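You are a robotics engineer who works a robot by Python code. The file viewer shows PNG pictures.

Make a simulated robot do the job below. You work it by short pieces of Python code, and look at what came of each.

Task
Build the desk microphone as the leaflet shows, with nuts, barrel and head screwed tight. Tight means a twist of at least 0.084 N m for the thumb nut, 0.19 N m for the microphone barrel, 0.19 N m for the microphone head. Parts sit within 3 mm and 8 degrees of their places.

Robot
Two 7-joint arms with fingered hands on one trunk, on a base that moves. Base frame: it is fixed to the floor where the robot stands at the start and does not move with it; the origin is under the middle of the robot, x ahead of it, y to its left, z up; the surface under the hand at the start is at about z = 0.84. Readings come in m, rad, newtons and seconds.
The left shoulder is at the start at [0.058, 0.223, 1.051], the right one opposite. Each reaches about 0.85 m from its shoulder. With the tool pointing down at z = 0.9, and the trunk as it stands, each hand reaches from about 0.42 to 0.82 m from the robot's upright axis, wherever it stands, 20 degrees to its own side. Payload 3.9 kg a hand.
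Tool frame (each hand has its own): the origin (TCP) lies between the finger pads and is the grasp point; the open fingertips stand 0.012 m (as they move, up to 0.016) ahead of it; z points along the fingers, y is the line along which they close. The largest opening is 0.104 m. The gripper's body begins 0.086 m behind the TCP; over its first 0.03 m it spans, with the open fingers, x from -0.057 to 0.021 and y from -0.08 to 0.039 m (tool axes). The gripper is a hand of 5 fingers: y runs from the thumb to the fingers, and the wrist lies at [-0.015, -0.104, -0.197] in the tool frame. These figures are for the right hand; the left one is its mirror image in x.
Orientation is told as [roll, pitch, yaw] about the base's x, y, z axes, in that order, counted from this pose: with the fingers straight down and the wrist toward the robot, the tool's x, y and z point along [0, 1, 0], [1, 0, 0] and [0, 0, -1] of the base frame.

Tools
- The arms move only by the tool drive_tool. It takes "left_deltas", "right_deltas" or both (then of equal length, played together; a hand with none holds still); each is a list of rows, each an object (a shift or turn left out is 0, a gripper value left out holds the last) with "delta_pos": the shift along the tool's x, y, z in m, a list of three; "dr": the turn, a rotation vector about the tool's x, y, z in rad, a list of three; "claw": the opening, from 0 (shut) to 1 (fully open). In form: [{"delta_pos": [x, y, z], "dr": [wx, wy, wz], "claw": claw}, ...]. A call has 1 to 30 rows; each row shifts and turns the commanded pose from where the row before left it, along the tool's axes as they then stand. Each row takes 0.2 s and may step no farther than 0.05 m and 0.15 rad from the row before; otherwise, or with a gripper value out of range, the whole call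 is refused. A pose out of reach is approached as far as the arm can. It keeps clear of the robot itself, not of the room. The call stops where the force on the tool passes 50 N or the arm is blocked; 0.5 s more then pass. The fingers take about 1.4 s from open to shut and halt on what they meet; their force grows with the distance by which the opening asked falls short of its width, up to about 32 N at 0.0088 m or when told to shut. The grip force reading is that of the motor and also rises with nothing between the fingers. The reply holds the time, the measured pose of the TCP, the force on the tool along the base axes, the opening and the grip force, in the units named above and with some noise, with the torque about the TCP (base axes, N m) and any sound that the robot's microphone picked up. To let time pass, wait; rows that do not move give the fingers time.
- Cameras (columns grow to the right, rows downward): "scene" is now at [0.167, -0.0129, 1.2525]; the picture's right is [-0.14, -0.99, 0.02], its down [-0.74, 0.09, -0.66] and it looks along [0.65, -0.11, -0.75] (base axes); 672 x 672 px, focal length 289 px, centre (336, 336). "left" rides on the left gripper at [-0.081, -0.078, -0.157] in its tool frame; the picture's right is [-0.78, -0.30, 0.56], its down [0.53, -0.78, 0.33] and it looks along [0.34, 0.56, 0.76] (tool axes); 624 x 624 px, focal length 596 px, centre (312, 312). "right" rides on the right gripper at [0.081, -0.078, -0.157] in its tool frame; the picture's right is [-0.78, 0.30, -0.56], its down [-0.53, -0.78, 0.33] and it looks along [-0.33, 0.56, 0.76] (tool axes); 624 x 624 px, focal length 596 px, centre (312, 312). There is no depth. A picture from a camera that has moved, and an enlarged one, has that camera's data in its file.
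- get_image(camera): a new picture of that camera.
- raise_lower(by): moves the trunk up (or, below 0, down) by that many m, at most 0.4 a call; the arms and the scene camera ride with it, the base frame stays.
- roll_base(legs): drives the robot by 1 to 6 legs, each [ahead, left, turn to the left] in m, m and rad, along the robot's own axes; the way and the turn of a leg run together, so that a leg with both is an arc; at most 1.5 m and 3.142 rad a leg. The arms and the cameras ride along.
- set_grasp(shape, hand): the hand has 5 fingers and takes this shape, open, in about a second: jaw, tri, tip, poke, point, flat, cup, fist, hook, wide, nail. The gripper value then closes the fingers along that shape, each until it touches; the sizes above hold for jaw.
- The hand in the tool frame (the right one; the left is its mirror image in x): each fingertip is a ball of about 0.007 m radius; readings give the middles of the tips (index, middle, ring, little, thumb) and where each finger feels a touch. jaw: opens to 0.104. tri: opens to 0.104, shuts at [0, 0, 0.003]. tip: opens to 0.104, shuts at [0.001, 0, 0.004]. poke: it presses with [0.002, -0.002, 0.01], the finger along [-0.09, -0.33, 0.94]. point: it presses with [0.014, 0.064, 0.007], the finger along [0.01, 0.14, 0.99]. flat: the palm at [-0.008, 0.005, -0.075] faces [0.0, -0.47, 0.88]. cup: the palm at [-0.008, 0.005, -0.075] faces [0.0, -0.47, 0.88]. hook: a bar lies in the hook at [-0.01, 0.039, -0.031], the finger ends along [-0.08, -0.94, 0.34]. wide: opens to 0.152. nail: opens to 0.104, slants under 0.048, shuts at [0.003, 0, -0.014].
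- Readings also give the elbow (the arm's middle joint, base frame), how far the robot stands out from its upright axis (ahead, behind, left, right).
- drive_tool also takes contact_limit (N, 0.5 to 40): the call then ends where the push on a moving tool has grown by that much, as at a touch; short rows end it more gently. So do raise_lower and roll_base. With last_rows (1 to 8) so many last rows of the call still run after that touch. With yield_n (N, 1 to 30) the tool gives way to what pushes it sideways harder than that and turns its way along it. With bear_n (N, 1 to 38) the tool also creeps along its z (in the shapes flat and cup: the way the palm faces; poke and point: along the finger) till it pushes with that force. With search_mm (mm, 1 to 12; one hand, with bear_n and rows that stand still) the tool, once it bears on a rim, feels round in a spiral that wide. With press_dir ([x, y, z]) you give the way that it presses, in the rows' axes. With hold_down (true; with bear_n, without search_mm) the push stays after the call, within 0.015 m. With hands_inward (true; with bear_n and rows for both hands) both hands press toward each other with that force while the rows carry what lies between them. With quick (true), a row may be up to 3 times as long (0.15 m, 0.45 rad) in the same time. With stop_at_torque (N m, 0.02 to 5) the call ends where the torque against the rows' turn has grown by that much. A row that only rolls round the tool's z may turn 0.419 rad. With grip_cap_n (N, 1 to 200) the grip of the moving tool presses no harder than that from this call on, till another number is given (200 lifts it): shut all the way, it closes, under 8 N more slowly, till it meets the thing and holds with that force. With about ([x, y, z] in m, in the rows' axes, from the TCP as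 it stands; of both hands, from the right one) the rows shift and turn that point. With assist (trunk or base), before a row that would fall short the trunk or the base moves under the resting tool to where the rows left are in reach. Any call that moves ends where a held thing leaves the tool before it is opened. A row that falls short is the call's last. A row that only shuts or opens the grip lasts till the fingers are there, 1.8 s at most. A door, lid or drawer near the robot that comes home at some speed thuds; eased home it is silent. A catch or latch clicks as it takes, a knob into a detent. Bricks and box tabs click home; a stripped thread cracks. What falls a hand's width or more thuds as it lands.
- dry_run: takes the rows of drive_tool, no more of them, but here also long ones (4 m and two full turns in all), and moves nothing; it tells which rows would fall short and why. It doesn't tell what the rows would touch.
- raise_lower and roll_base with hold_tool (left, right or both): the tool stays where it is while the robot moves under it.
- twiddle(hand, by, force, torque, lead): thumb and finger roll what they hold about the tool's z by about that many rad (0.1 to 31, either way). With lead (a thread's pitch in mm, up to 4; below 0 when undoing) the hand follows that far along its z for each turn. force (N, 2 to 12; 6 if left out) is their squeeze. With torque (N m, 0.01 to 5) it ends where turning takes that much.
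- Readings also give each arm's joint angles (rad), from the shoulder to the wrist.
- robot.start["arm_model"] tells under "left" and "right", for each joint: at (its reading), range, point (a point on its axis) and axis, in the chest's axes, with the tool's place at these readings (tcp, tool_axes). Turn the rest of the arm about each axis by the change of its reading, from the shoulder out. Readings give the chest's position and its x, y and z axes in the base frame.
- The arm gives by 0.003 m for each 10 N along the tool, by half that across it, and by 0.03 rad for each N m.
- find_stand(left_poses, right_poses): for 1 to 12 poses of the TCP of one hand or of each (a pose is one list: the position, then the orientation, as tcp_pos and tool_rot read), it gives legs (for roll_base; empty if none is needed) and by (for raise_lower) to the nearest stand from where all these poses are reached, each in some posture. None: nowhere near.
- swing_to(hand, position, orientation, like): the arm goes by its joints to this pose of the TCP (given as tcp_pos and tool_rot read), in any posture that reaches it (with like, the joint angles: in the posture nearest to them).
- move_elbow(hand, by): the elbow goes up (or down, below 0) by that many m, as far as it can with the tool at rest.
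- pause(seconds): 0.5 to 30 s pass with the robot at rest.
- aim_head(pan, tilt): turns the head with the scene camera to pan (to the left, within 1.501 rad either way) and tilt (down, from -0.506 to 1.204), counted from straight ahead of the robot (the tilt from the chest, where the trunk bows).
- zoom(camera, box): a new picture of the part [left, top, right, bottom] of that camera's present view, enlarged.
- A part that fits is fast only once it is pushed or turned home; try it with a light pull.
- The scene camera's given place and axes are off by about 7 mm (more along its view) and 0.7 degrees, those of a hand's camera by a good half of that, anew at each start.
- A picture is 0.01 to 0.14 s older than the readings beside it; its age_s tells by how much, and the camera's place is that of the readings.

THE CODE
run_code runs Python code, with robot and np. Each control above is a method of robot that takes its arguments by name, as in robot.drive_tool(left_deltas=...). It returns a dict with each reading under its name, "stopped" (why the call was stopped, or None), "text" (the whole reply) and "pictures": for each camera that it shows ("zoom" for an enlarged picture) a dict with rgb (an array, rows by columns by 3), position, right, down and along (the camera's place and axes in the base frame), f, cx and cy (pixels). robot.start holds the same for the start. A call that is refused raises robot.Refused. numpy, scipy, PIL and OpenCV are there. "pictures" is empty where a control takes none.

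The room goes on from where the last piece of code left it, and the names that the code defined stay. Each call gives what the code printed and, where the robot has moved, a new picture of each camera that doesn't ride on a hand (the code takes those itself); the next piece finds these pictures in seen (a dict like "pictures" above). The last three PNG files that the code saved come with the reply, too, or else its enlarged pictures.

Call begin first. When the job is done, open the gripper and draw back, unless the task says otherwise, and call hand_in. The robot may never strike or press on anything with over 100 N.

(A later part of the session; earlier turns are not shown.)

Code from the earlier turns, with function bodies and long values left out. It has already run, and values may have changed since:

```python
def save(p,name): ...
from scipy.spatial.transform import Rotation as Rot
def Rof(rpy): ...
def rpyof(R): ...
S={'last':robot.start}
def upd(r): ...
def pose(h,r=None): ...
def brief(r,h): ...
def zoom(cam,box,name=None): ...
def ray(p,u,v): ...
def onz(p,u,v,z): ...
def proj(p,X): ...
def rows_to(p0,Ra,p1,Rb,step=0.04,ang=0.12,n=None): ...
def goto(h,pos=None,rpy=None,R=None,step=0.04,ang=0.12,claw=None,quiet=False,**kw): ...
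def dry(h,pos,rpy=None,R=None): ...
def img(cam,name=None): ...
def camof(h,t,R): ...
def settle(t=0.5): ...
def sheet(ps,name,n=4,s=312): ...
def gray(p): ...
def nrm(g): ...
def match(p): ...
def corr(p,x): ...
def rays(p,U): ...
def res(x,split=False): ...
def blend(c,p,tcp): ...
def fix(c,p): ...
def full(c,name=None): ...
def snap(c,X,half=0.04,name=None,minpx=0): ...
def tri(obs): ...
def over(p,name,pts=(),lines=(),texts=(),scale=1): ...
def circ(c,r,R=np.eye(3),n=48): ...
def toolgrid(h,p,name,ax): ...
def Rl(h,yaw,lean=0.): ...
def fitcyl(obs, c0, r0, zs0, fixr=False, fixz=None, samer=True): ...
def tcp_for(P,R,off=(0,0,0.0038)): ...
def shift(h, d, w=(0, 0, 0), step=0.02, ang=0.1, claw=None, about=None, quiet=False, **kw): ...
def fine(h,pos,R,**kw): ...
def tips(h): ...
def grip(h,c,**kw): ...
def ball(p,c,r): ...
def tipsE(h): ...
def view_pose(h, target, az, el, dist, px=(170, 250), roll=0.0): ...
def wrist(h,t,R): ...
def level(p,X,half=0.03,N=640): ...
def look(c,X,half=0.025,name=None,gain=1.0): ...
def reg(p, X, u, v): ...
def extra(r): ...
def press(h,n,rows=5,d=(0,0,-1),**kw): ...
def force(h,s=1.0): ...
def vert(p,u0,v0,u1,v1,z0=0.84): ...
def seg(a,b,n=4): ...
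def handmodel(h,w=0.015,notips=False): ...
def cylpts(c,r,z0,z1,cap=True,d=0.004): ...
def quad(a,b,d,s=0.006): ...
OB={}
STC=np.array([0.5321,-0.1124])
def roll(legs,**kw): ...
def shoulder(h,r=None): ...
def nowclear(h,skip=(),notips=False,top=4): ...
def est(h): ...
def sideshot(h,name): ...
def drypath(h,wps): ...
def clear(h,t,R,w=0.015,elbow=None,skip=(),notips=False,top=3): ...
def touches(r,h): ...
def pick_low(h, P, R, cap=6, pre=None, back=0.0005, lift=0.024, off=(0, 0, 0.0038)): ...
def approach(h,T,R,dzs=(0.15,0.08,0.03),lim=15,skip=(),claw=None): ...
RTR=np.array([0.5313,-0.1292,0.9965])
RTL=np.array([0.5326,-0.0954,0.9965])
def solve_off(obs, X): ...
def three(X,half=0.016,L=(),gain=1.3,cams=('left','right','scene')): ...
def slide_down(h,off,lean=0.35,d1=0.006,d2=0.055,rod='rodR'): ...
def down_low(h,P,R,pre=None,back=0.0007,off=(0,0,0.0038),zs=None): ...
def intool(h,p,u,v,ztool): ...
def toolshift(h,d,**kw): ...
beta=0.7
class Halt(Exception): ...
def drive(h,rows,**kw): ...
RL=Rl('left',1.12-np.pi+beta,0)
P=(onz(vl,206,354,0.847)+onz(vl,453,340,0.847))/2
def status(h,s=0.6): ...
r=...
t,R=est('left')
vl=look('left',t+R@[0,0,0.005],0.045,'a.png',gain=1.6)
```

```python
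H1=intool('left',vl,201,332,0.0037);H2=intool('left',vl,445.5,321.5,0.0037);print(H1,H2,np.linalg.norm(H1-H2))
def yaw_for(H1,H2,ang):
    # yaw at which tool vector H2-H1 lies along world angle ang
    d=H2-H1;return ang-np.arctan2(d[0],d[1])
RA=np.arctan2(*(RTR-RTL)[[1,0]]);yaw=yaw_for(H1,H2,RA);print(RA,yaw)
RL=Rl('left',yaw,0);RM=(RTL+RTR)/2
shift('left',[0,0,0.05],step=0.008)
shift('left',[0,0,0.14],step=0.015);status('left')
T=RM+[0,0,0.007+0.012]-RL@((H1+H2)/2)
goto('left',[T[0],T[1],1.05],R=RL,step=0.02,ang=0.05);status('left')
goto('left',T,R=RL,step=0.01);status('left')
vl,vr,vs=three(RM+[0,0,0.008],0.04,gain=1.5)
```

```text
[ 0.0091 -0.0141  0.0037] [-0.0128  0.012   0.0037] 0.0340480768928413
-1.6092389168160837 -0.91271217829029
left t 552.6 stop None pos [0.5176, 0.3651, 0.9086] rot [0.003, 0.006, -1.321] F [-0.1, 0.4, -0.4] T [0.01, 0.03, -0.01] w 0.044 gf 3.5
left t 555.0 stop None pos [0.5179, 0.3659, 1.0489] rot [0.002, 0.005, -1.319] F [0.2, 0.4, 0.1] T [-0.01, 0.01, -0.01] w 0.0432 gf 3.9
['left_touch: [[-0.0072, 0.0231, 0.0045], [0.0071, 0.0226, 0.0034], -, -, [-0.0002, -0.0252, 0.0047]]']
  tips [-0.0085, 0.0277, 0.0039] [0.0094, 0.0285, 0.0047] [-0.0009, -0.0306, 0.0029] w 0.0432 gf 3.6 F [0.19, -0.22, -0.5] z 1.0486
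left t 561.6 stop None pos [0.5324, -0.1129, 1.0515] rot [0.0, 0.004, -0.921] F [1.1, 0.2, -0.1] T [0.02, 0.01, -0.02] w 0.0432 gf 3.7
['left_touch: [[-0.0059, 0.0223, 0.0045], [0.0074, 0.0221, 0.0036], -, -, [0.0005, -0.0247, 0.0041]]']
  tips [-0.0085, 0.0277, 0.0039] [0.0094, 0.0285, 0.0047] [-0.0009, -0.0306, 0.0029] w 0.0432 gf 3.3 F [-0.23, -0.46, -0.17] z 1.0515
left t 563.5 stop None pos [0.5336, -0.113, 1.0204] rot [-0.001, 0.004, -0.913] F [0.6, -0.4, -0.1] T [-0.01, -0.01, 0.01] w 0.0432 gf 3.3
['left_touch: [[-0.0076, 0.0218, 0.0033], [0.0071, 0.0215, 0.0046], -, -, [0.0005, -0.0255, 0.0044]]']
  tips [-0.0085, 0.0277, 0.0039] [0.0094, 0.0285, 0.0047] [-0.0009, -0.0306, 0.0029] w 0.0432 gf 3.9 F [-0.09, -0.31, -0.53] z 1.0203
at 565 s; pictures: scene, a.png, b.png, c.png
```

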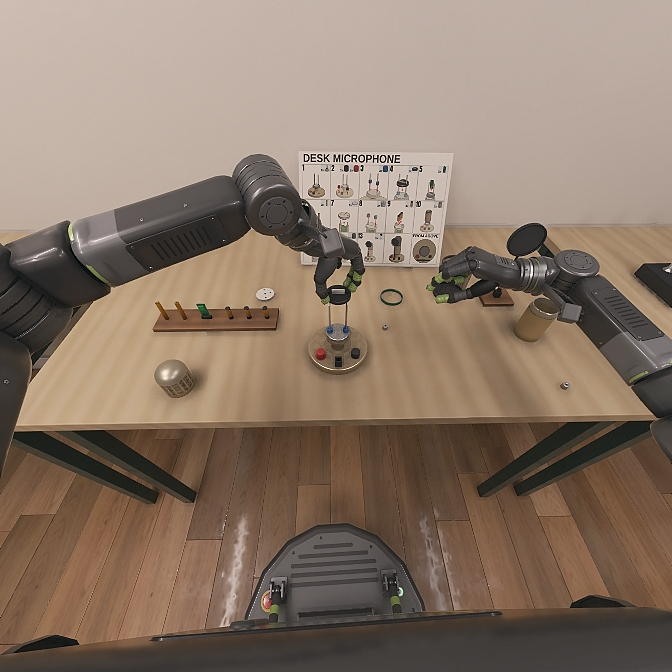

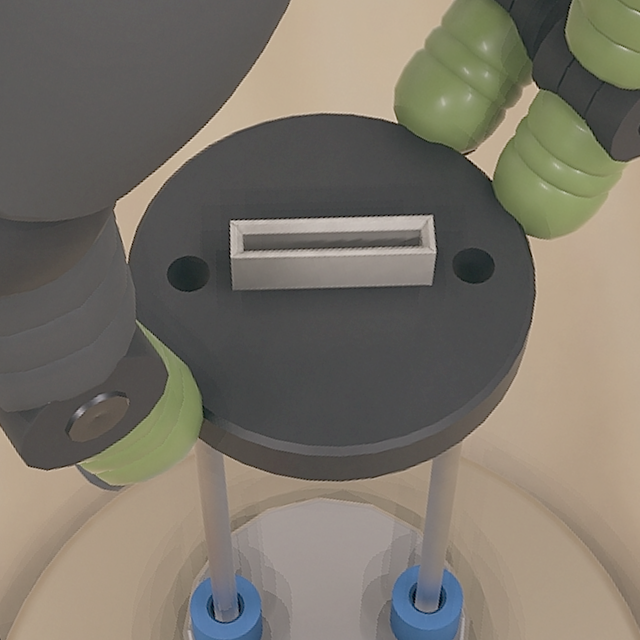

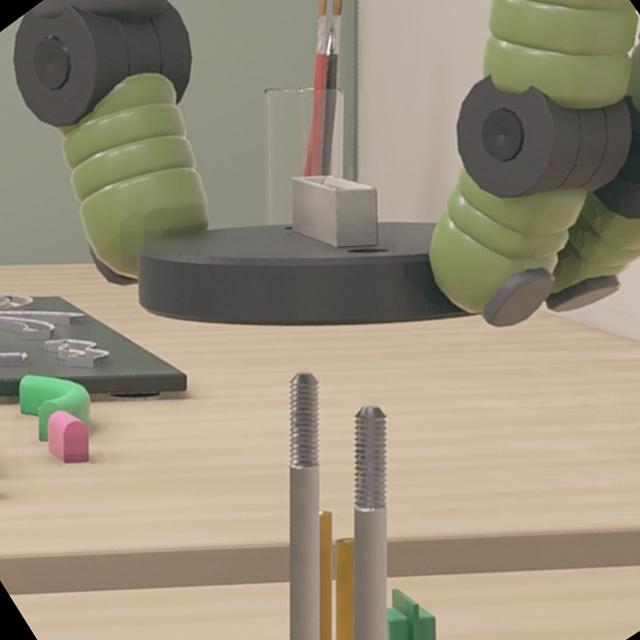

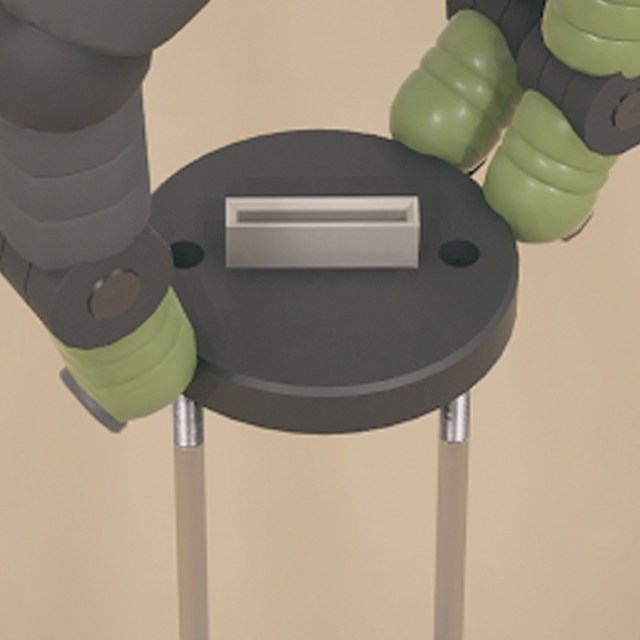

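```python
o=solve_off([(vr,-2.7),(vs,-0.5)],RM)
shift('left',[-o[0],-o[1],-0.007],step=0.003)
vr,vs=three(RM+[0,0,0.003],0.03,gain=1.5,cams=('right','scene'))
```

```text
offset mm [-0.33  0.09] resid [-0. -0.]
left t 565.7 stop None pos [0.5349, -0.1112, 1.0123] rot [-0.001, 0.004, -0.913] F [0.7, -0.1, -1.1] T [0.02, -0.03, -0.01] w 0.0432 gf 3.7
at 566 s; pictures: scene, a.png, b.png
```

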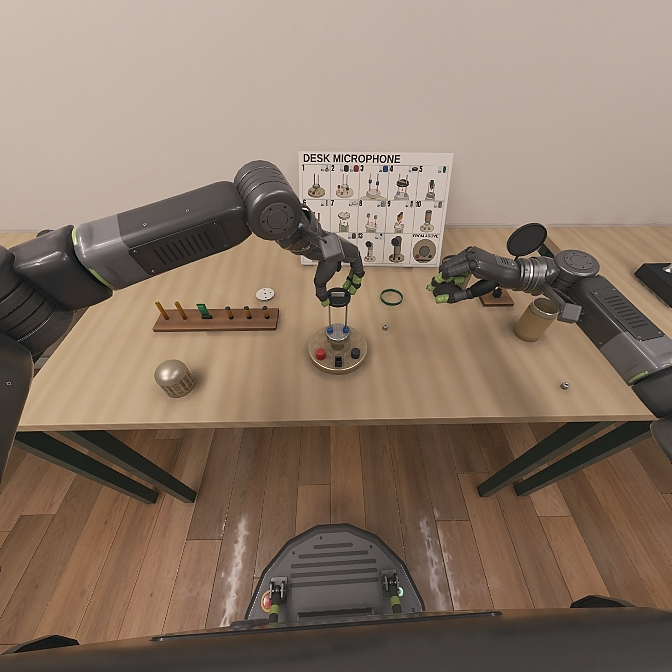

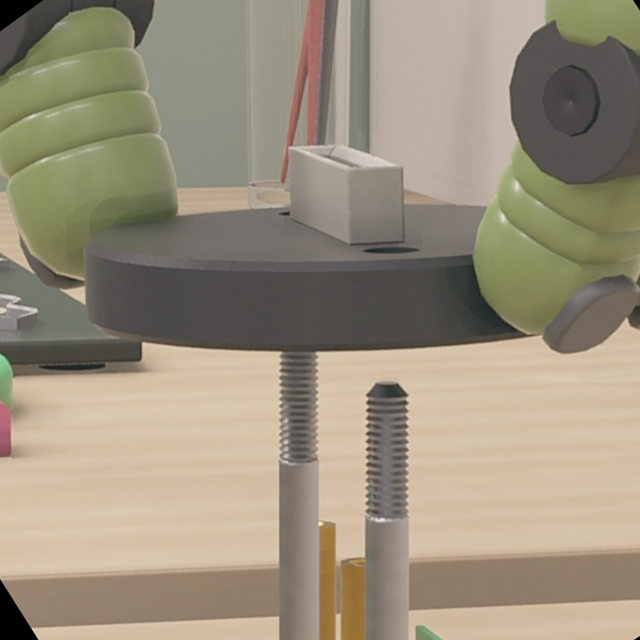

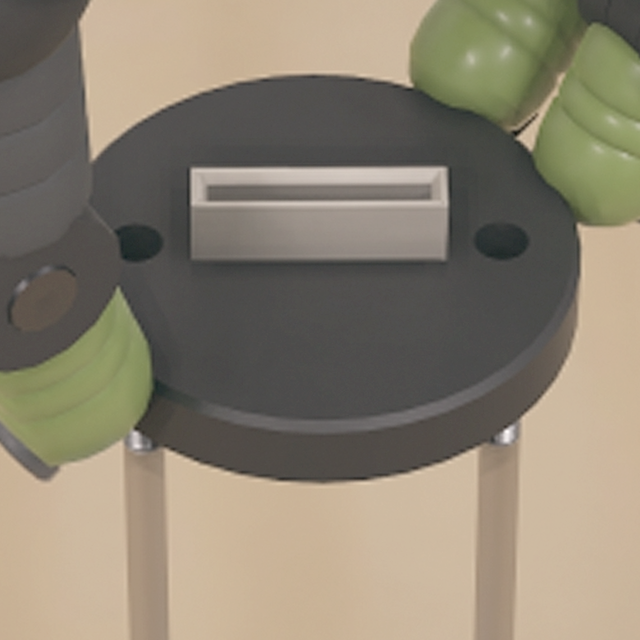

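```python
o=solve_off([(vr,4.7),(vs,-2.8)],RM)
shift('left',[-o[0]*0.9,-o[1]*0.9,-0.001],step=0.003)
r=shift('left',[0,0,-0.014],step=0.001,contact_limit=2.5);status('left')
vl,vr=three(RM,0.035,gain=1.5,cams=('left','right'))
```

```text
offset mm [0.53 0.23] resid [ 0. -0.]
left t 566.7 stop None pos [0.5347, -0.1119, 1.0118] rot [-0.001, 0.004, -0.913] F [1.0, -0.2, 1.1] T [-0.01, 0.07, -0.01] w 0.0433 gf 3.6
left t 569.9 stop None pos [0.5353, -0.1128, 0.998] rot [-0.001, 0.004, -0.913] F [0.6, -0.3, 0.4] T [-0.02, -0.01, -0.01] w 0.0433 gf 3.6
['left_touch: [[-0.007, 0.0232, 0.0041], [0.0075, 0.0216, 0.0042], -, -, [0.0004, -0.0256, 0.005]]']
  tips [-0.0085, 0.0277, 0.0039] [0.0094, 0.0285, 0.0047] [-0.0009, -0.0306, 0.0029] w 0.0433 gf 2.8 F [0.45, 0.1, -0.08] z 0.998
at 571 s; pictures: scene, a.png, b.png
```

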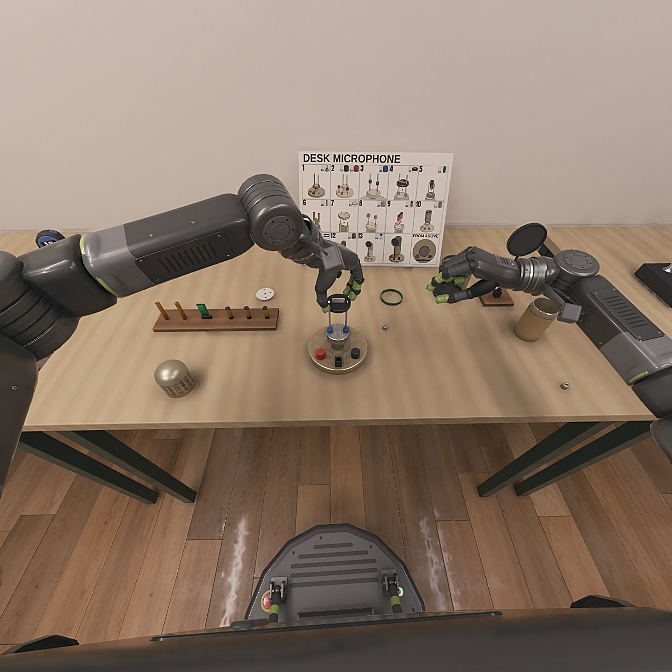

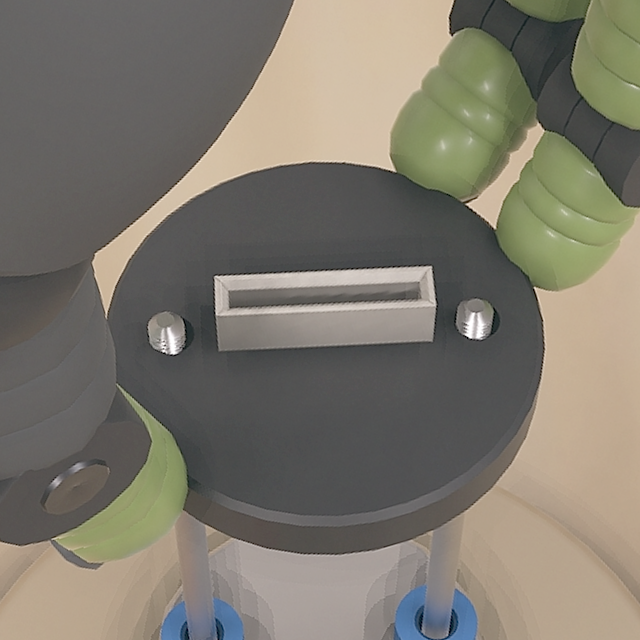

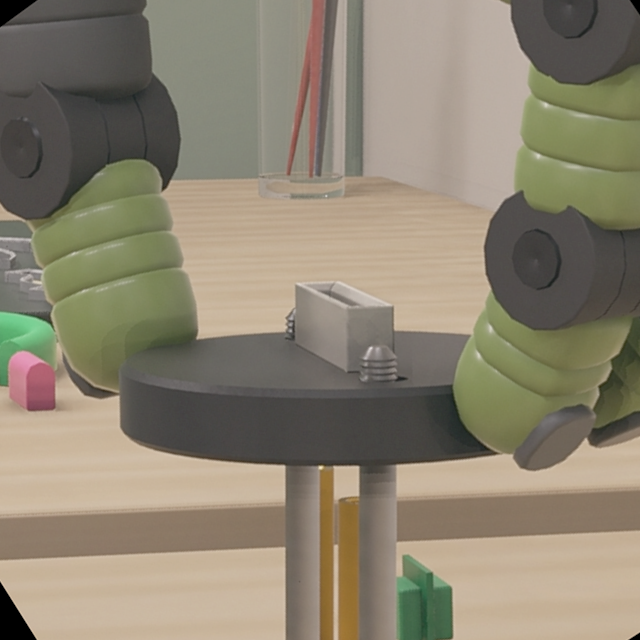

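```python
r=shift('left',[-0.0002,0,-0.05],step=0.003,contact_limit=2.5);status('left')
if not r['stopped']:
    r=shift('left',[0,0,-0.02],step=0.001,contact_limit=2.5);status('left')
vl,vr=three([*RM[:2],0.95],0.055,gain=1.5,cams=('left','right'))
```

```text
left t 574.9 stop None pos [0.5343, -0.1131, 0.9481] rot [-0.001, 0.004, -0.913] F [0.3, 0.4, -1.0] T [0.04, -0.01, 0.01] w 0.0433 gf 2.9
['left_touch: [[-0.0069, 0.0226, 0.0037], [0.0089, 0.0232, 0.0037], -, -, [0.0008, -0.0249, 0.0042]]']
  tips [-0.0085, 0.0277, 0.0039] [0.0094, 0.0285, 0.0047] [0.0011, -0.0308, 0.0034] w 0.043 gf 3.6 F [-0.3, -0.32, -0.07] z 0.948
left t 580.3 stop stopped in row 20 (left hand): the force on the tool changed by as much as was asked; the commanded pose now lies on the row's line, as far along as the tool got pos [0.5339, -0.1125, 0.9307] rot [-0.001, 0.004, -0.913] F [1.3, -0.6, 0.7] T [0.0, 0.01, 0.01] w 0.0426 gf 3.7
['left_touch: [[-0.0069, 0.0217, 0.0037], [0.0063, 0.0219, 0.0041], -, -, [-0.0002, -0.0254, 0.0056]]']
  tips [-0.0085, 0.0277, 0.0039] [0.0094, 0.0285, 0.0047] [-0.0004, -0.0318, 0.0031] w 0.0426 gf 3.9 F [0.06, 0.05, 1.56] z 0.9309
at 581 s; pictures: scene, a.png, b.png
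```

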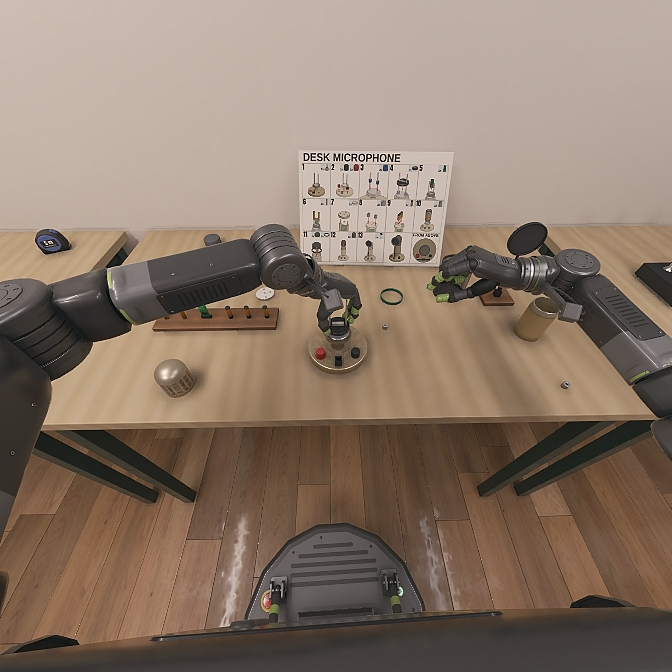

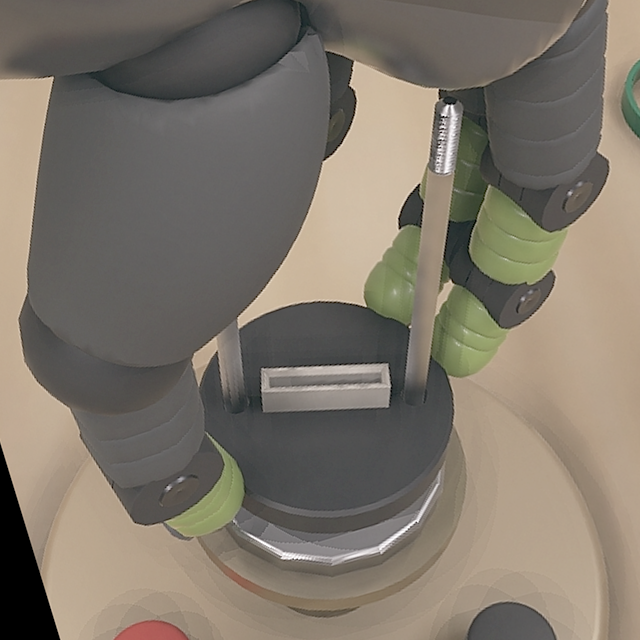

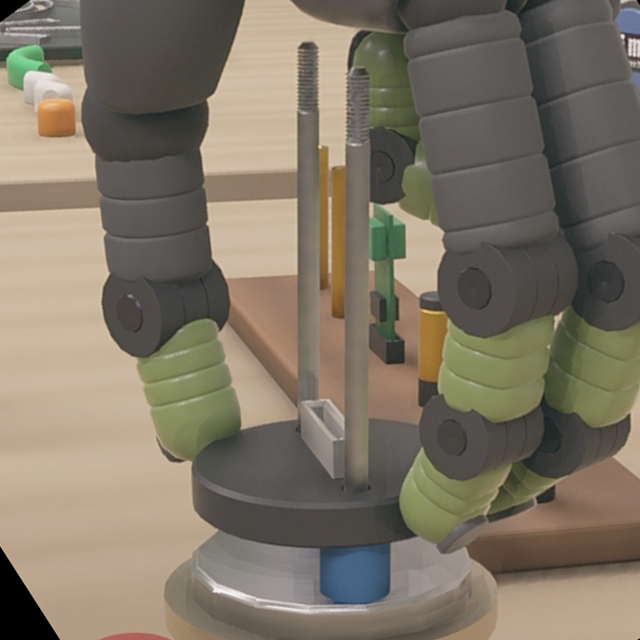

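```python
grip('left',0.56)
shift('left',[0,0,0.095],step=0.012,contact_limit=4)
OB['disc']=cylpts(STC,0.024,0.908,0.926)
goto('left',[0.56,0.12,1.06],[0,0,-0.5])
upd(robot.set_grasp(shape='tip',hand='left'))
PC=np.array([0.655,0.208,0.875])
goto('left',[0.63,0.2,0.97],[0,0,-0.3],claw=0.25);nowclear('left')
settle()
vl=look('left',PC,0.04,'a.png',gain=1.3);vs=look('scene',PC,0.04,'b.png',gain=1.3);vr=look('right',PC,0.04,'c.png',gain=1.3)
```

```text
left t 582.7 stop None pos [0.534, -0.1124, 0.9305] rot [-0.001, 0.004, -0.913] F [-0.1, 0.3, -0.1] T [0.02, -0.04, 0.0] w 0.0584 gf 0.1
['left_fingertips: [[-0.0088, 0.0367, 0.0039], [0.0095, 0.0354, 0.0045], [0.0251, -0.0052, -0.0571], [0.0367, -0.0075, -0.0633], [-0.0002, -0.0373, 0.0028]]']
left t 586.9 stop None pos [0.5343, -0.1112, 1.0254] rot [0.001, 0.005, -0.916] F [-0.7, 0.5, -0.3] T [-0.02, 0.01, 0.01] w 0.0587 gf 0.0
left t 588.6 stop None pos [0.5591, 0.1206, 1.0574] rot [-0.012, -0.009, -0.497] F [-0.6, -0.1, 0.3] T [0.01, 0.01, 0.03] w 0.0587 gf 0.1
left t 591.0 stop None pos [0.6283, 0.2017, 0.9698] rot [0.006, 0.004, -0.302] F [0.1, 0.8, -0.4] T [-0.01, -0.01, -0.02] w 0.0321 gf 3.8
left clear [(57, 'rack'), (112, 'head'), (251, 'rodL'), (275, 'stand')] upper arm (239, 'head') elbow [0.2649 0.3845 1.144 ]
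at 592 s; pictures: scene, a.png, b.png, c.png
```

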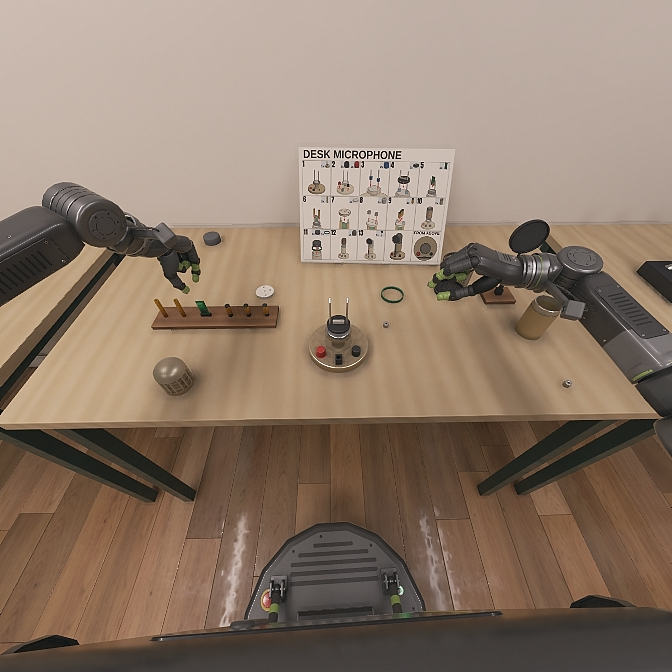

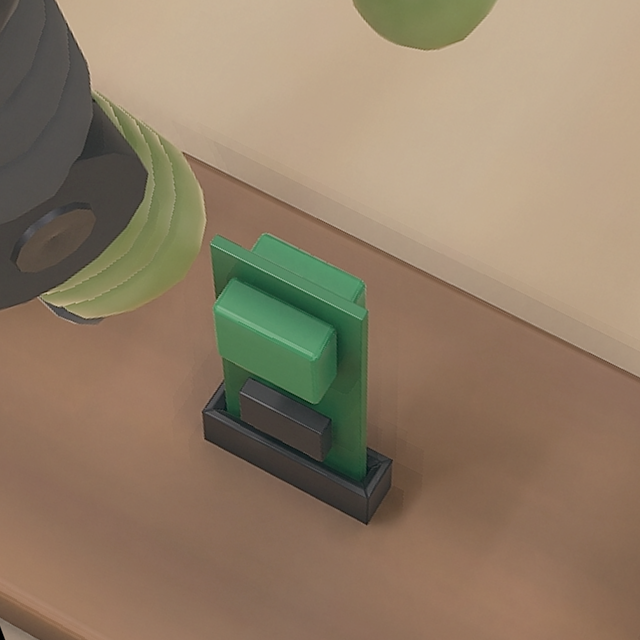

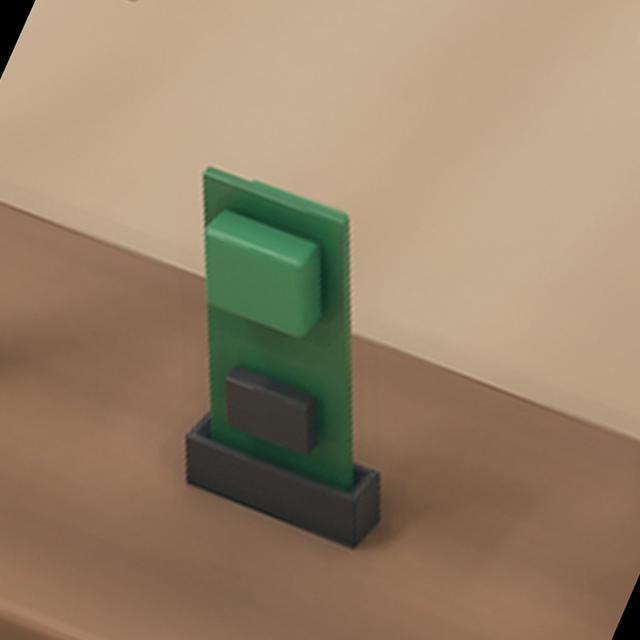

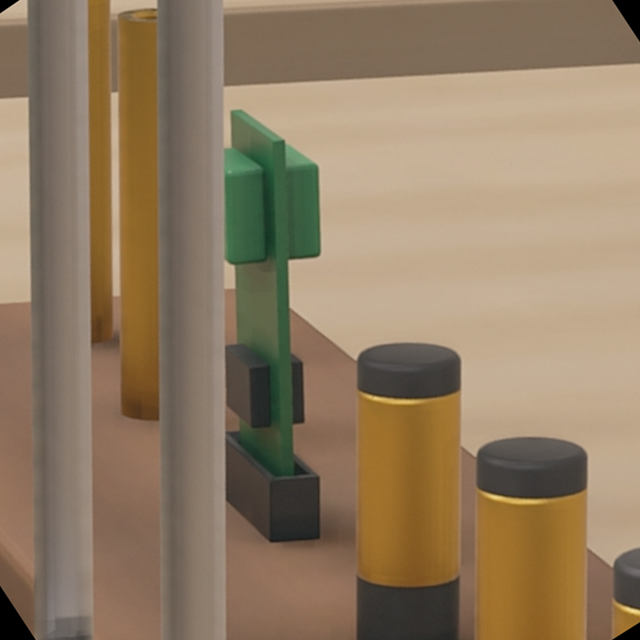

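```python
TL,e=tri([(vl,214,237.5),(vs,207,170),(vr,237,111)]);print(TL,e)
TR,e=tri([(vl,365,312),(vs,346.5,216),(vr,279,141)]);print(TR,e,np.linalg.norm(TL-TR))
print('holder top fr',tri([(vl,368,497),(vs,356,503),(vr,271,479)]))
print('holder bot fr',tri([(vl,367,524),(vs,355,547),(vr,272,540)]))
print('holder top br',tri([(vl,392,460),(vs,380,474),(vr,319,477)]))
print('holder top fl',tri([(vl,203,411),(vs,187,436)]))
print('block top fr',tri([(vl,316,358),(vs,302,265),(vr,232,174)]))
print('block bot fr',tri([(vl,316,404),(vs,301,337),(vr,233,263)]))
print('board bottom at holder',tri([(vl,363,478),(vs,352,487),(vr,286,475)]))
```

```text
[0.6468 0.2181 0.9001] [0.94 1.05 0.65]
[0.6459 0.1982 0.9005] [1.06 1.23 0.49] 0.019892977452784885
holder top fr (array([0.6437, 0.1956, 0.8583]), array([0.83, 0.99, 0.75]))
holder bot fr (array([0.6437, 0.1956, 0.8507]), array([1.05, 1.15, 0.82]))
holder top br (array([0.6499, 0.1955, 0.8582]), array([0.96, 1.11, 0.69]))
holder top fl (array([0.6431, 0.2197, 0.8601]), array([0.77, 0.77]))
block top fr (array([0.6406, 0.2014, 0.8958]), array([1.03, 1.11, 0.81]))
block bot fr (array([0.6406, 0.2015, 0.8846]), array([1.1 , 1.19, 0.91]))
board bottom at holder (array([0.6461, 0.1975, 0.8582]), array([0.96, 1.02, 0.88]))
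at 592 s; pictures: none, as the robot has not moved
```

```python
PC=np.array([0.6463,0.208,0.891]);RL=Rl('left',-0.04,-0.3);T=tcp_for(PC,RL)
OB['rack']=np.vstack([quad((0.615,0.03,0.851),(0.685,0.03,0.851),(0.625,0.335,0.851))]+[cylpts((x,y),0.006,0.85,z) for x,y,z in [(0.65,0.305,0.905),(0.648,0.262,0.905),(0.644,0.148,0.885),(0.642,0.104,0.885),(0.640,0.059,0.885)]])
print(clear('left',T,RL,0.025))
Tf=tcp_for([*RM[:2],0.967],RL);print(clear('left',Tf,RL,0.008),dry('left',Tf,R=RL)[:100])
approach('left',T,RL,(0.07,0.03),claw=0.23)
settle()
def pcb_lines(c,ztop,yaw=-0.04):
    u=np.array([-np.sin(yaw),np.cos(yaw),0]);n=np.array([np.cos(yaw),np.sin(yaw),0]);c=np.array([c[0],c[1],ztop]);z=np.array([0,0,1.])
    return [[c+u*.01-n*.0008,c-u*.01-n*.0008,c-u*.01-n*.0008-z*.05,c+u*.01-n*.0008-z*.05,c+u*.01-n*.0008]]
vl=look('left',PC,0.025,gain=1.3);over(vl,'a.png',lines=pcb_lines(PC,0.9003))
```

```text
[(31, 'rack'), (110, 'head'), (147, 'rodL')]
[(6, 'rodL'), (8, 'rodR'), (32, 'disc')] every row is in reach
left fingertips at the last pose, as now bent (base frame): [[0.551, -0.112, 0
left clear [(68, 'rack'), (128, 'head'), (175, 'rodL')] upper arm (220, 'head') elbow [0.2972 0.354  1.1568]
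left clear [(45, 'rack'), (116, 'head'), (155, 'rodL')] upper arm (204, 'head') elbow [0.3018 0.3533 1.1393]
left t 593.9 stop None pos [0.6468, 0.2067, 0.9219] rot [0.299, -0.002, -0.047] F [0.2, 0.6, 0.5] T [-0.01, -0.03, -0.02] w 0.0251 gf 0.0
at 594 s; pictures: scene, a.png
```

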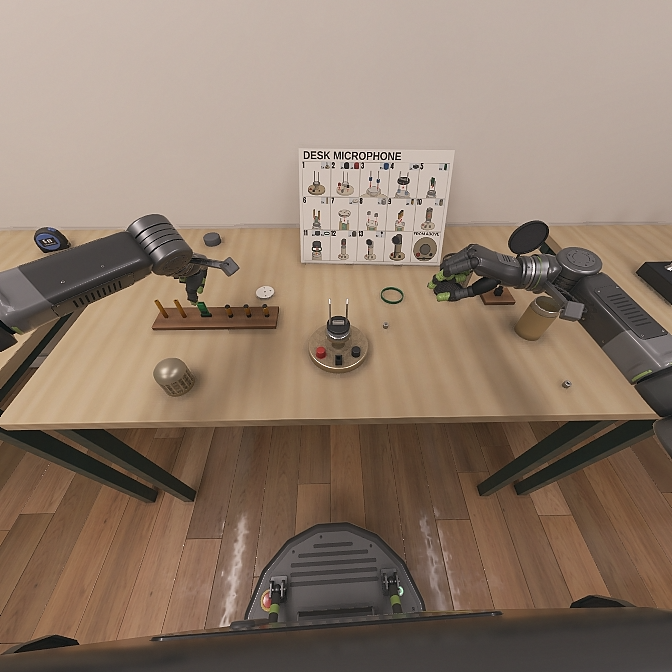

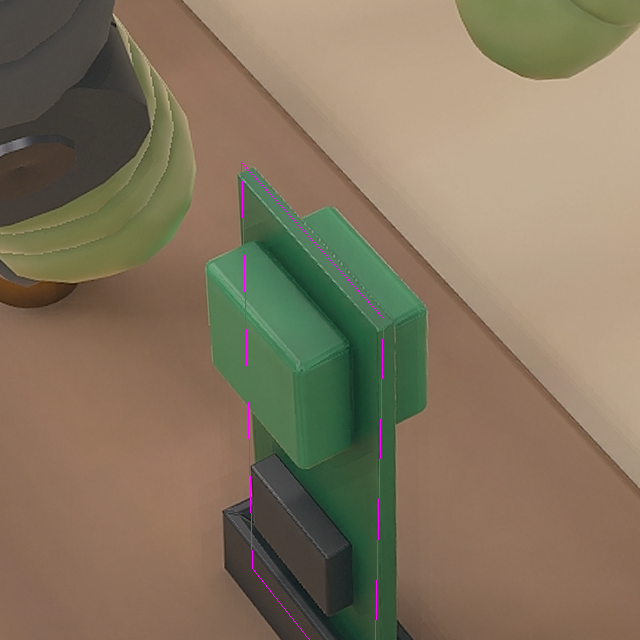

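```python
P=(onz(vl,244,172,0.8997)+onz(vl,387,326,0.8997))/2;print(P)
t,R=est('left');T=tcp_for([P[0],P[1],0.8905],RL,off=(0,-0.001,0.0035))
shift('left',T-t,Rot.from_matrix(RL@R.T).as_rotvec(),step=0.005,contact_limit=2.5)
vl,vr,vs=three(PC,0.025)
```

```text
[0.6455 0.2077 0.8997]
left t 596.0 stop None pos [0.6464, 0.2067, 0.895] rot [0.3, 0.001, -0.034] F [0.7, 0.1, 0.4] T [-0.01, 0.0, -0.04] w 0.0251 gf 0.1
at 597 s; pictures: scene, a.png, b.png, c.png
```

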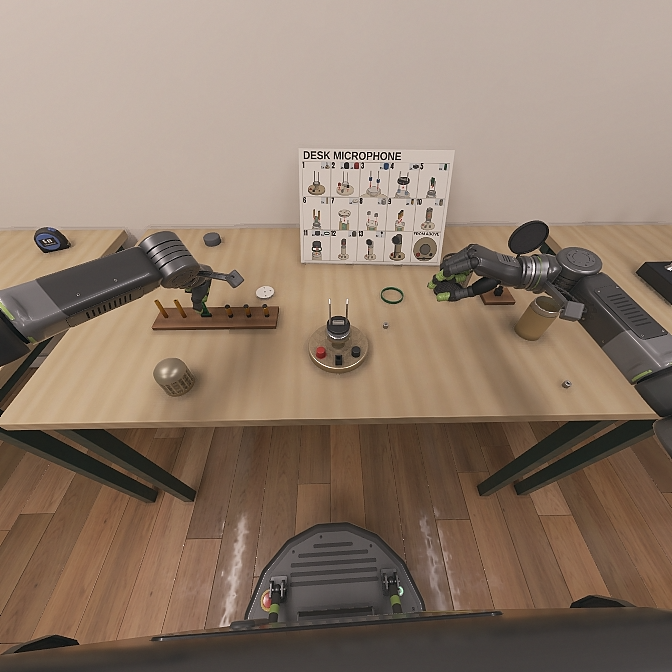

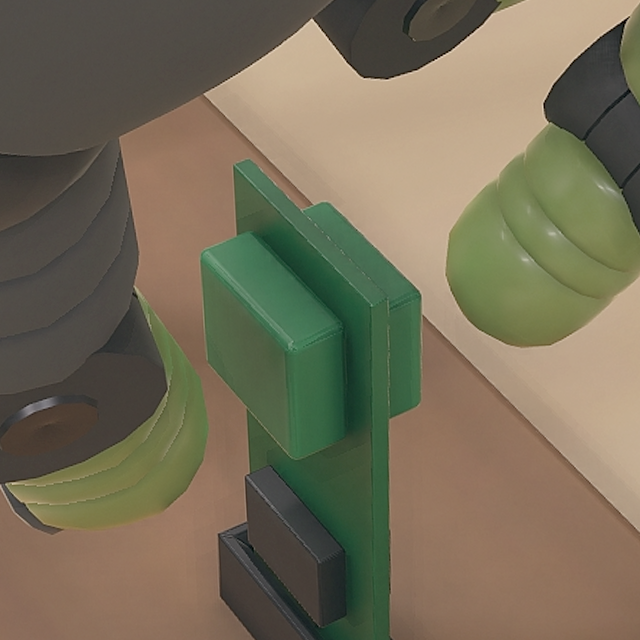

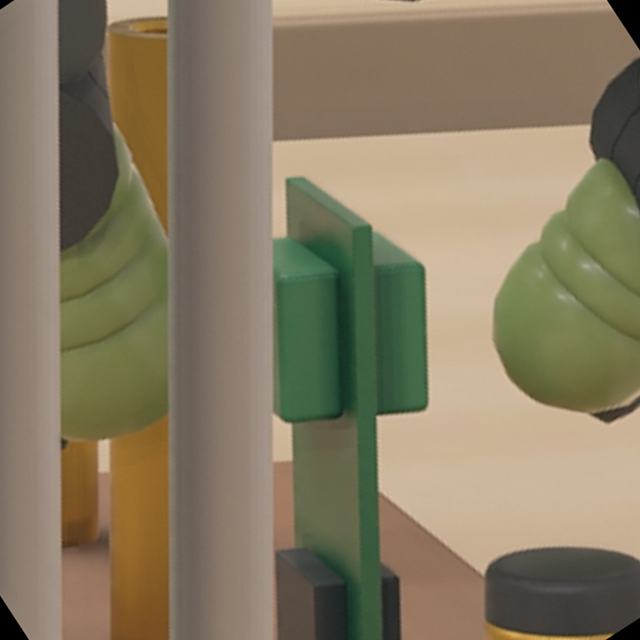

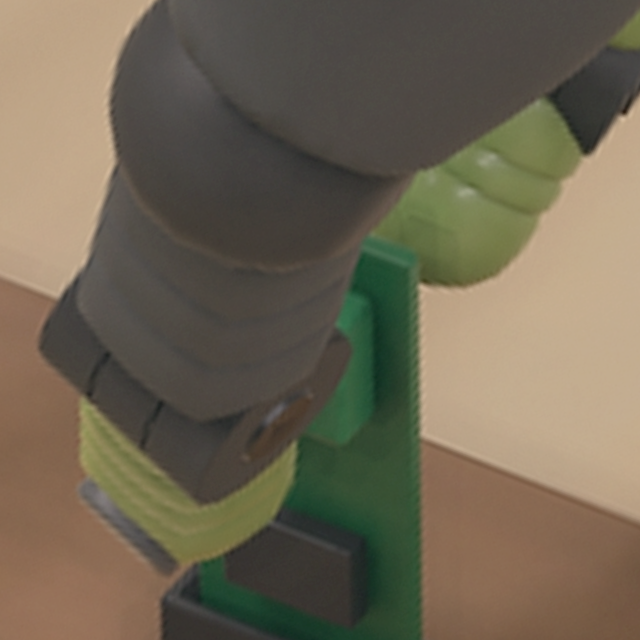

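```python
grip('left',0.0,grip_cap_n=6);status('left')
r=shift('left',[0,0,0.014],step=0.002,contact_limit=4);status('left')
if not r['stopped']:
    shift('left',[0,0,0.02],step=0.005)
    vl,vr,vs=three(PC+[0,0,0.015],0.035)
```

```text
left t 598.1 stop None pos [0.6464, 0.2068, 0.8954] rot [0.3, -0.001, -0.035] F [-0.4, 0.9, 0.3] T [0.0, -0.02, 0.01] w 0.0081 gf 6.5
['left_fingertips: [[-0.001, 0.0107, 0.0038], [0.0089, -0.0026, -0.0509], [0.0255, -0.0077, -0.0604], [0.0364, -0.0076, -0.0654], [-0.0003, -0.0118, 0.0031]]', 'left_touch: [[-0.0017, 0.0064, 0.0043], -, -, -, [-0.0002, -0.0059, 0.0028]]']
['left_touch: [[-0.0006, 0.0055, 0.0039], -, -, -, [0.0, -0.0057, 0.0022]]']
  tips [-0.001, 0.0107, 0.0038] [0.0079, -0.0031, -0.0574] [0.0, -0.0113, 0.0018] w 0.0092 gf 5.6 F [0.24, -0.07, 0.17] z 0.8953
left t 600.6 stop None pos [0.6475, 0.2082, 0.9099] rot [0.3, 0.0, -0.035] F [0.3, 0.2, -0.7] T [-0.01, -0.01, 0.0] w 0.0082 gf 5.6
['left_touch: [[-0.0011, 0.0054, 0.004], -, -, -, [-0.0002, -0.0063, 0.0038]]']
  tips [-0.001, 0.0107, 0.0038] [0.0079, -0.0026, -0.0592] [-0.0001, -0.0111, 0.0028] w 0.0082 gf 6.1 F [-0.16, 0.24, -0.14] z 0.9097
left t 602.5 stop None pos [0.6469, 0.2068, 0.929] rot [0.302, -0.001, -0.035] F [0.0, -0.3, 0.1] T [-0.01, -0.02, -0.01] w 0.0082 gf 5.5
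at 603 s; pictures: scene, a.png, b.png, c.png
```

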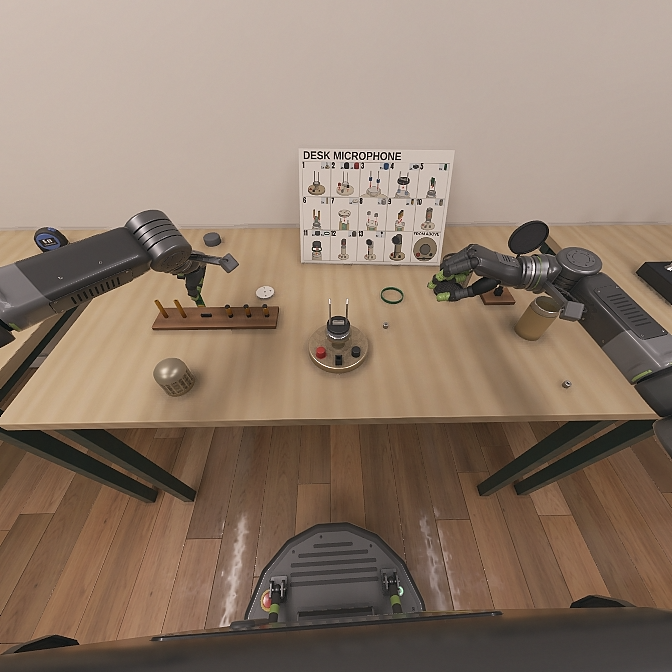

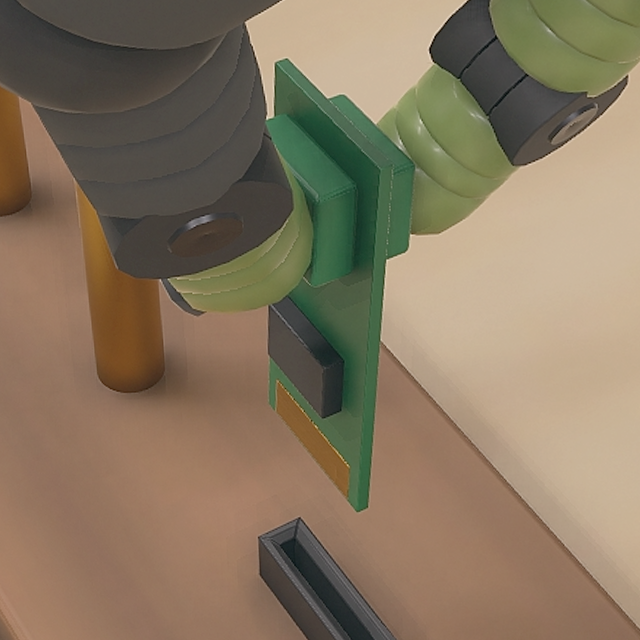

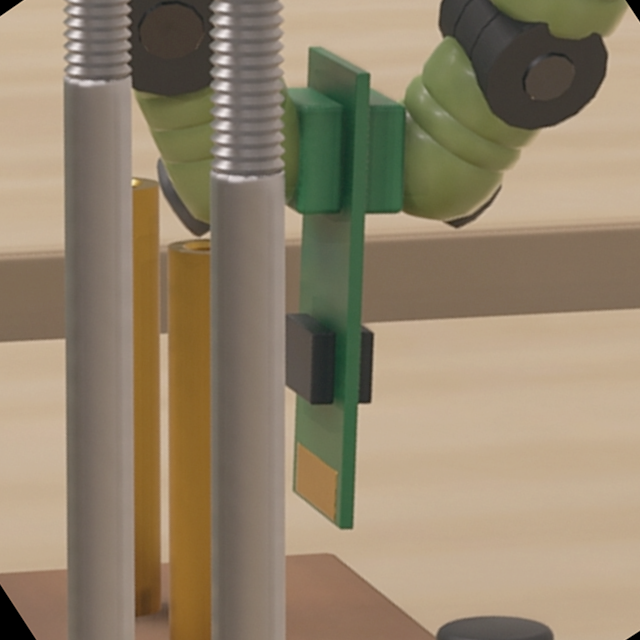

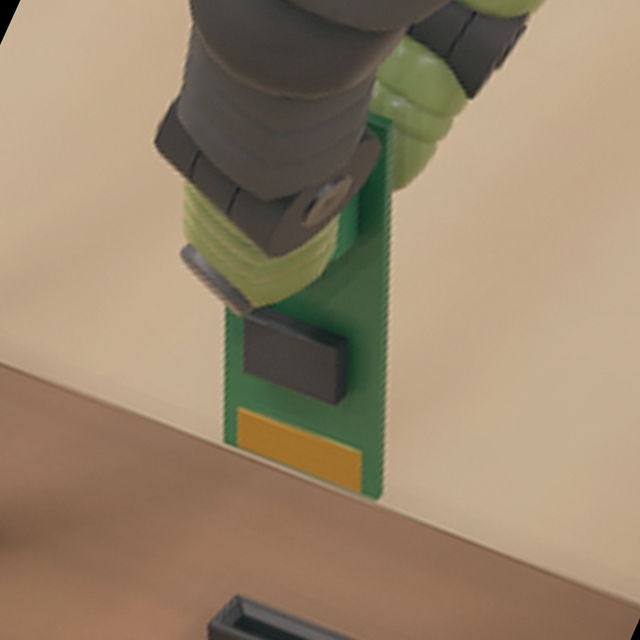

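```python
c1,e1=tri([(vl,386,170),(vr,362,74),(vs,390,121)]);c2,e2=tri([(vl,362,508),(vr,346,525),(vs,379,495)])
c3,e3=tri([(vl,282,62),(vr,316,48)]);c4,e4=tri([(vl,276,402),(vr,300,490),(vs,227,440)])
print(c1,e1,c2,e2,c3,e3,c4,e4)
up=((c1-c2)+(c3-c4))/2;print('up',up,np.linalg.norm(up));up/=np.linalg.norm(up)
wd=((c3-c1)+(c4-c2))/2;print('wd',wd,np.linalg.norm(wd));wd/=np.linalg.norm(wd)
t,R=est('left');BT=R.T@((c2+c4)/2-t);UT=R.T@up;WT_=R.T@wd
wt=np.array([-np.cos(RA),-np.sin(RA),0])
RL2=Rot.align_vectors([[0,0,1],wt],[UT,WT_],weights=[3,1])[0].as_matrix();print(rpyof(RL2),BT)
shift('left',[0,0,0.13],step=0.02)
T=np.array([*RM[:2],0.945])-RL2@BT
goto('left',[T[0],T[1],1.065],R=RL2,step=0.025)
print(T,clear('left',T,RL2,0.01))
goto('left',T+[0,0,0.06],R=RL2,step=0.015)
vl,vr,vs=three([*RM[:2],0.99],0.04)
```

```text
[0.6481 0.1996 0.9339] [1.21 0.5  0.92] [0.646  0.1994 0.8845] [1.08 0.6  0.93] [0.6485 0.2175 0.9344] [0.46 0.46] [0.6471 0.2193 0.884 ] [1.15 0.72 0.94]
up [ 0.0017 -0.0008  0.0499] 0.0499751759562931
wd [ 0.0008  0.0189 -0.    ] 0.018928734402189486
[ 0.2882 -0.0361 -0.0354] [-0.0107 -0.0006  0.0433]
left t 604.8 stop None pos [0.6452, 0.2078, 1.0594] rot [0.301, 0.007, -0.038] F [0.2, 0.4, -0.5] T [-0.01, 0.01, -0.04] w 0.0082 gf 5.9
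left t 608.1 stop None pos [0.5333, -0.1153, 1.0655] rot [0.284, -0.039, -0.033] F [-0.4, 0.1, -0.4] T [0.01, 0.0, -0.01] w 0.0082 gf 6.3
[ 0.5308 -0.1143  0.9895] [(11, 'rodR'), (12, 'rodL'), (51, 'disc')]
left t 609.1 stop None pos [0.5293, -0.1148, 1.0491] rot [0.291, -0.039, -0.036] F [-1.2, 0.7, -0.1] T [0.05, 0.01, -0.02] w 0.0083 gf 6.2
at 610 s; pictures: scene, a.png, b.png, c.png
```

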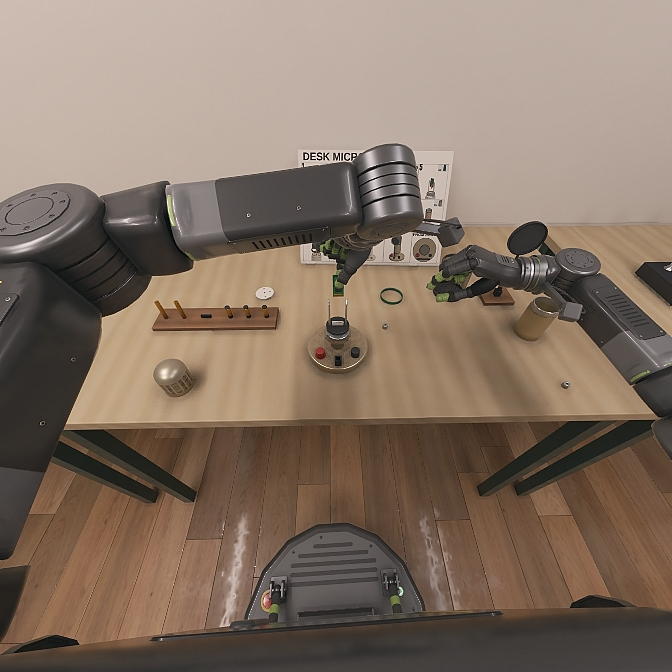

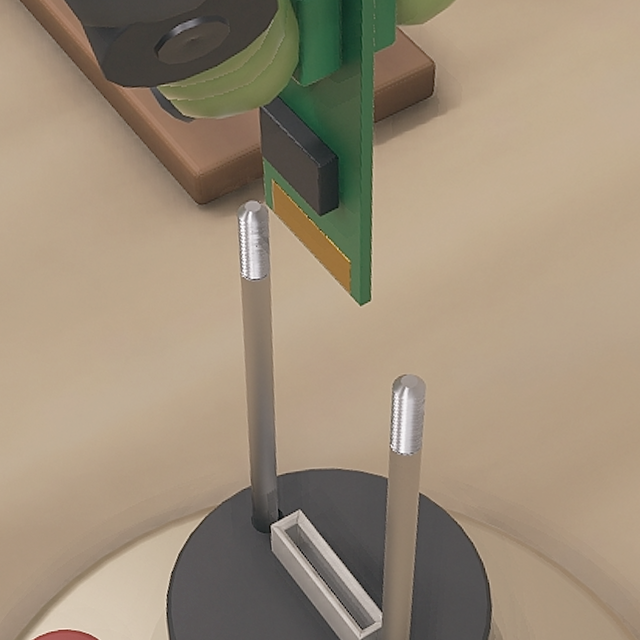

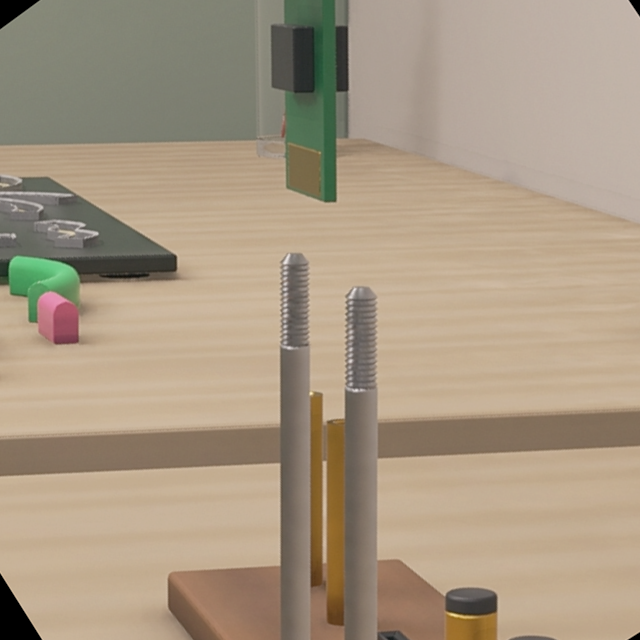

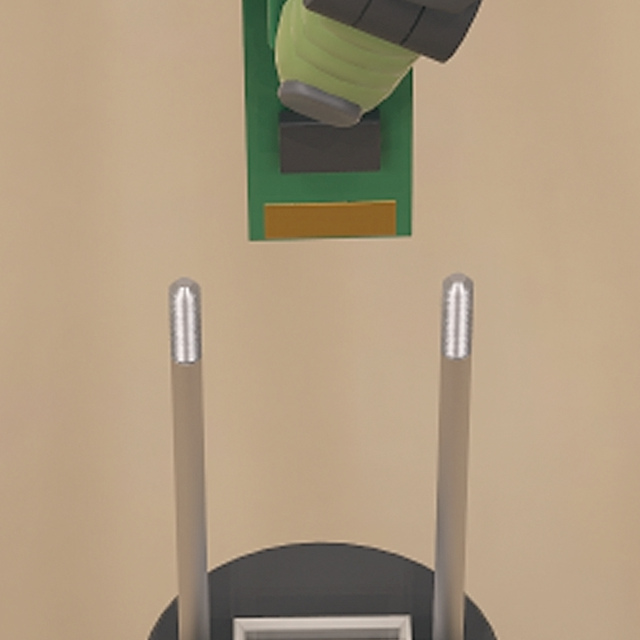

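```python
o=solve_off([(vr,-16),(vs,9)],RM)
shift('left',[-o[0],-o[1],-0.002],step=0.003)
r=shift('left',[0,0,-0.065],step=0.005,contact_limit=2.5);nowclear('left',notips=True)
XS=np.array([*RM[:2],0.935])
vl,vr,vs=three(XS,0.02)
```

```text
offset mm [-2.36 -0.97] resid [-0.  0.]
left t 610.3 stop None pos [0.5338, -0.1143, 1.0471] rot [0.291, -0.039, -0.036] F [-0.2, -0.8, -0.9] T [0.0, 0.0, -0.02] w 0.0083 gf 5.4
left t 613.3 stop None pos [0.5337, -0.1122, 0.9825] rot [0.291, -0.038, -0.036] F [-0.4, 0.5, 0.2] T [-0.01, 0.0, 0.03] w 0.0083 gf 6.1
left clear [(12, 'rodL'), (15, 'rodR'), (56, 'disc'), (74, 'stand')] upper arm (196, 'head') elbow [0.3723 0.1542 1.1777]
at 614 s; pictures: scene, a.png, b.png, c.png
```

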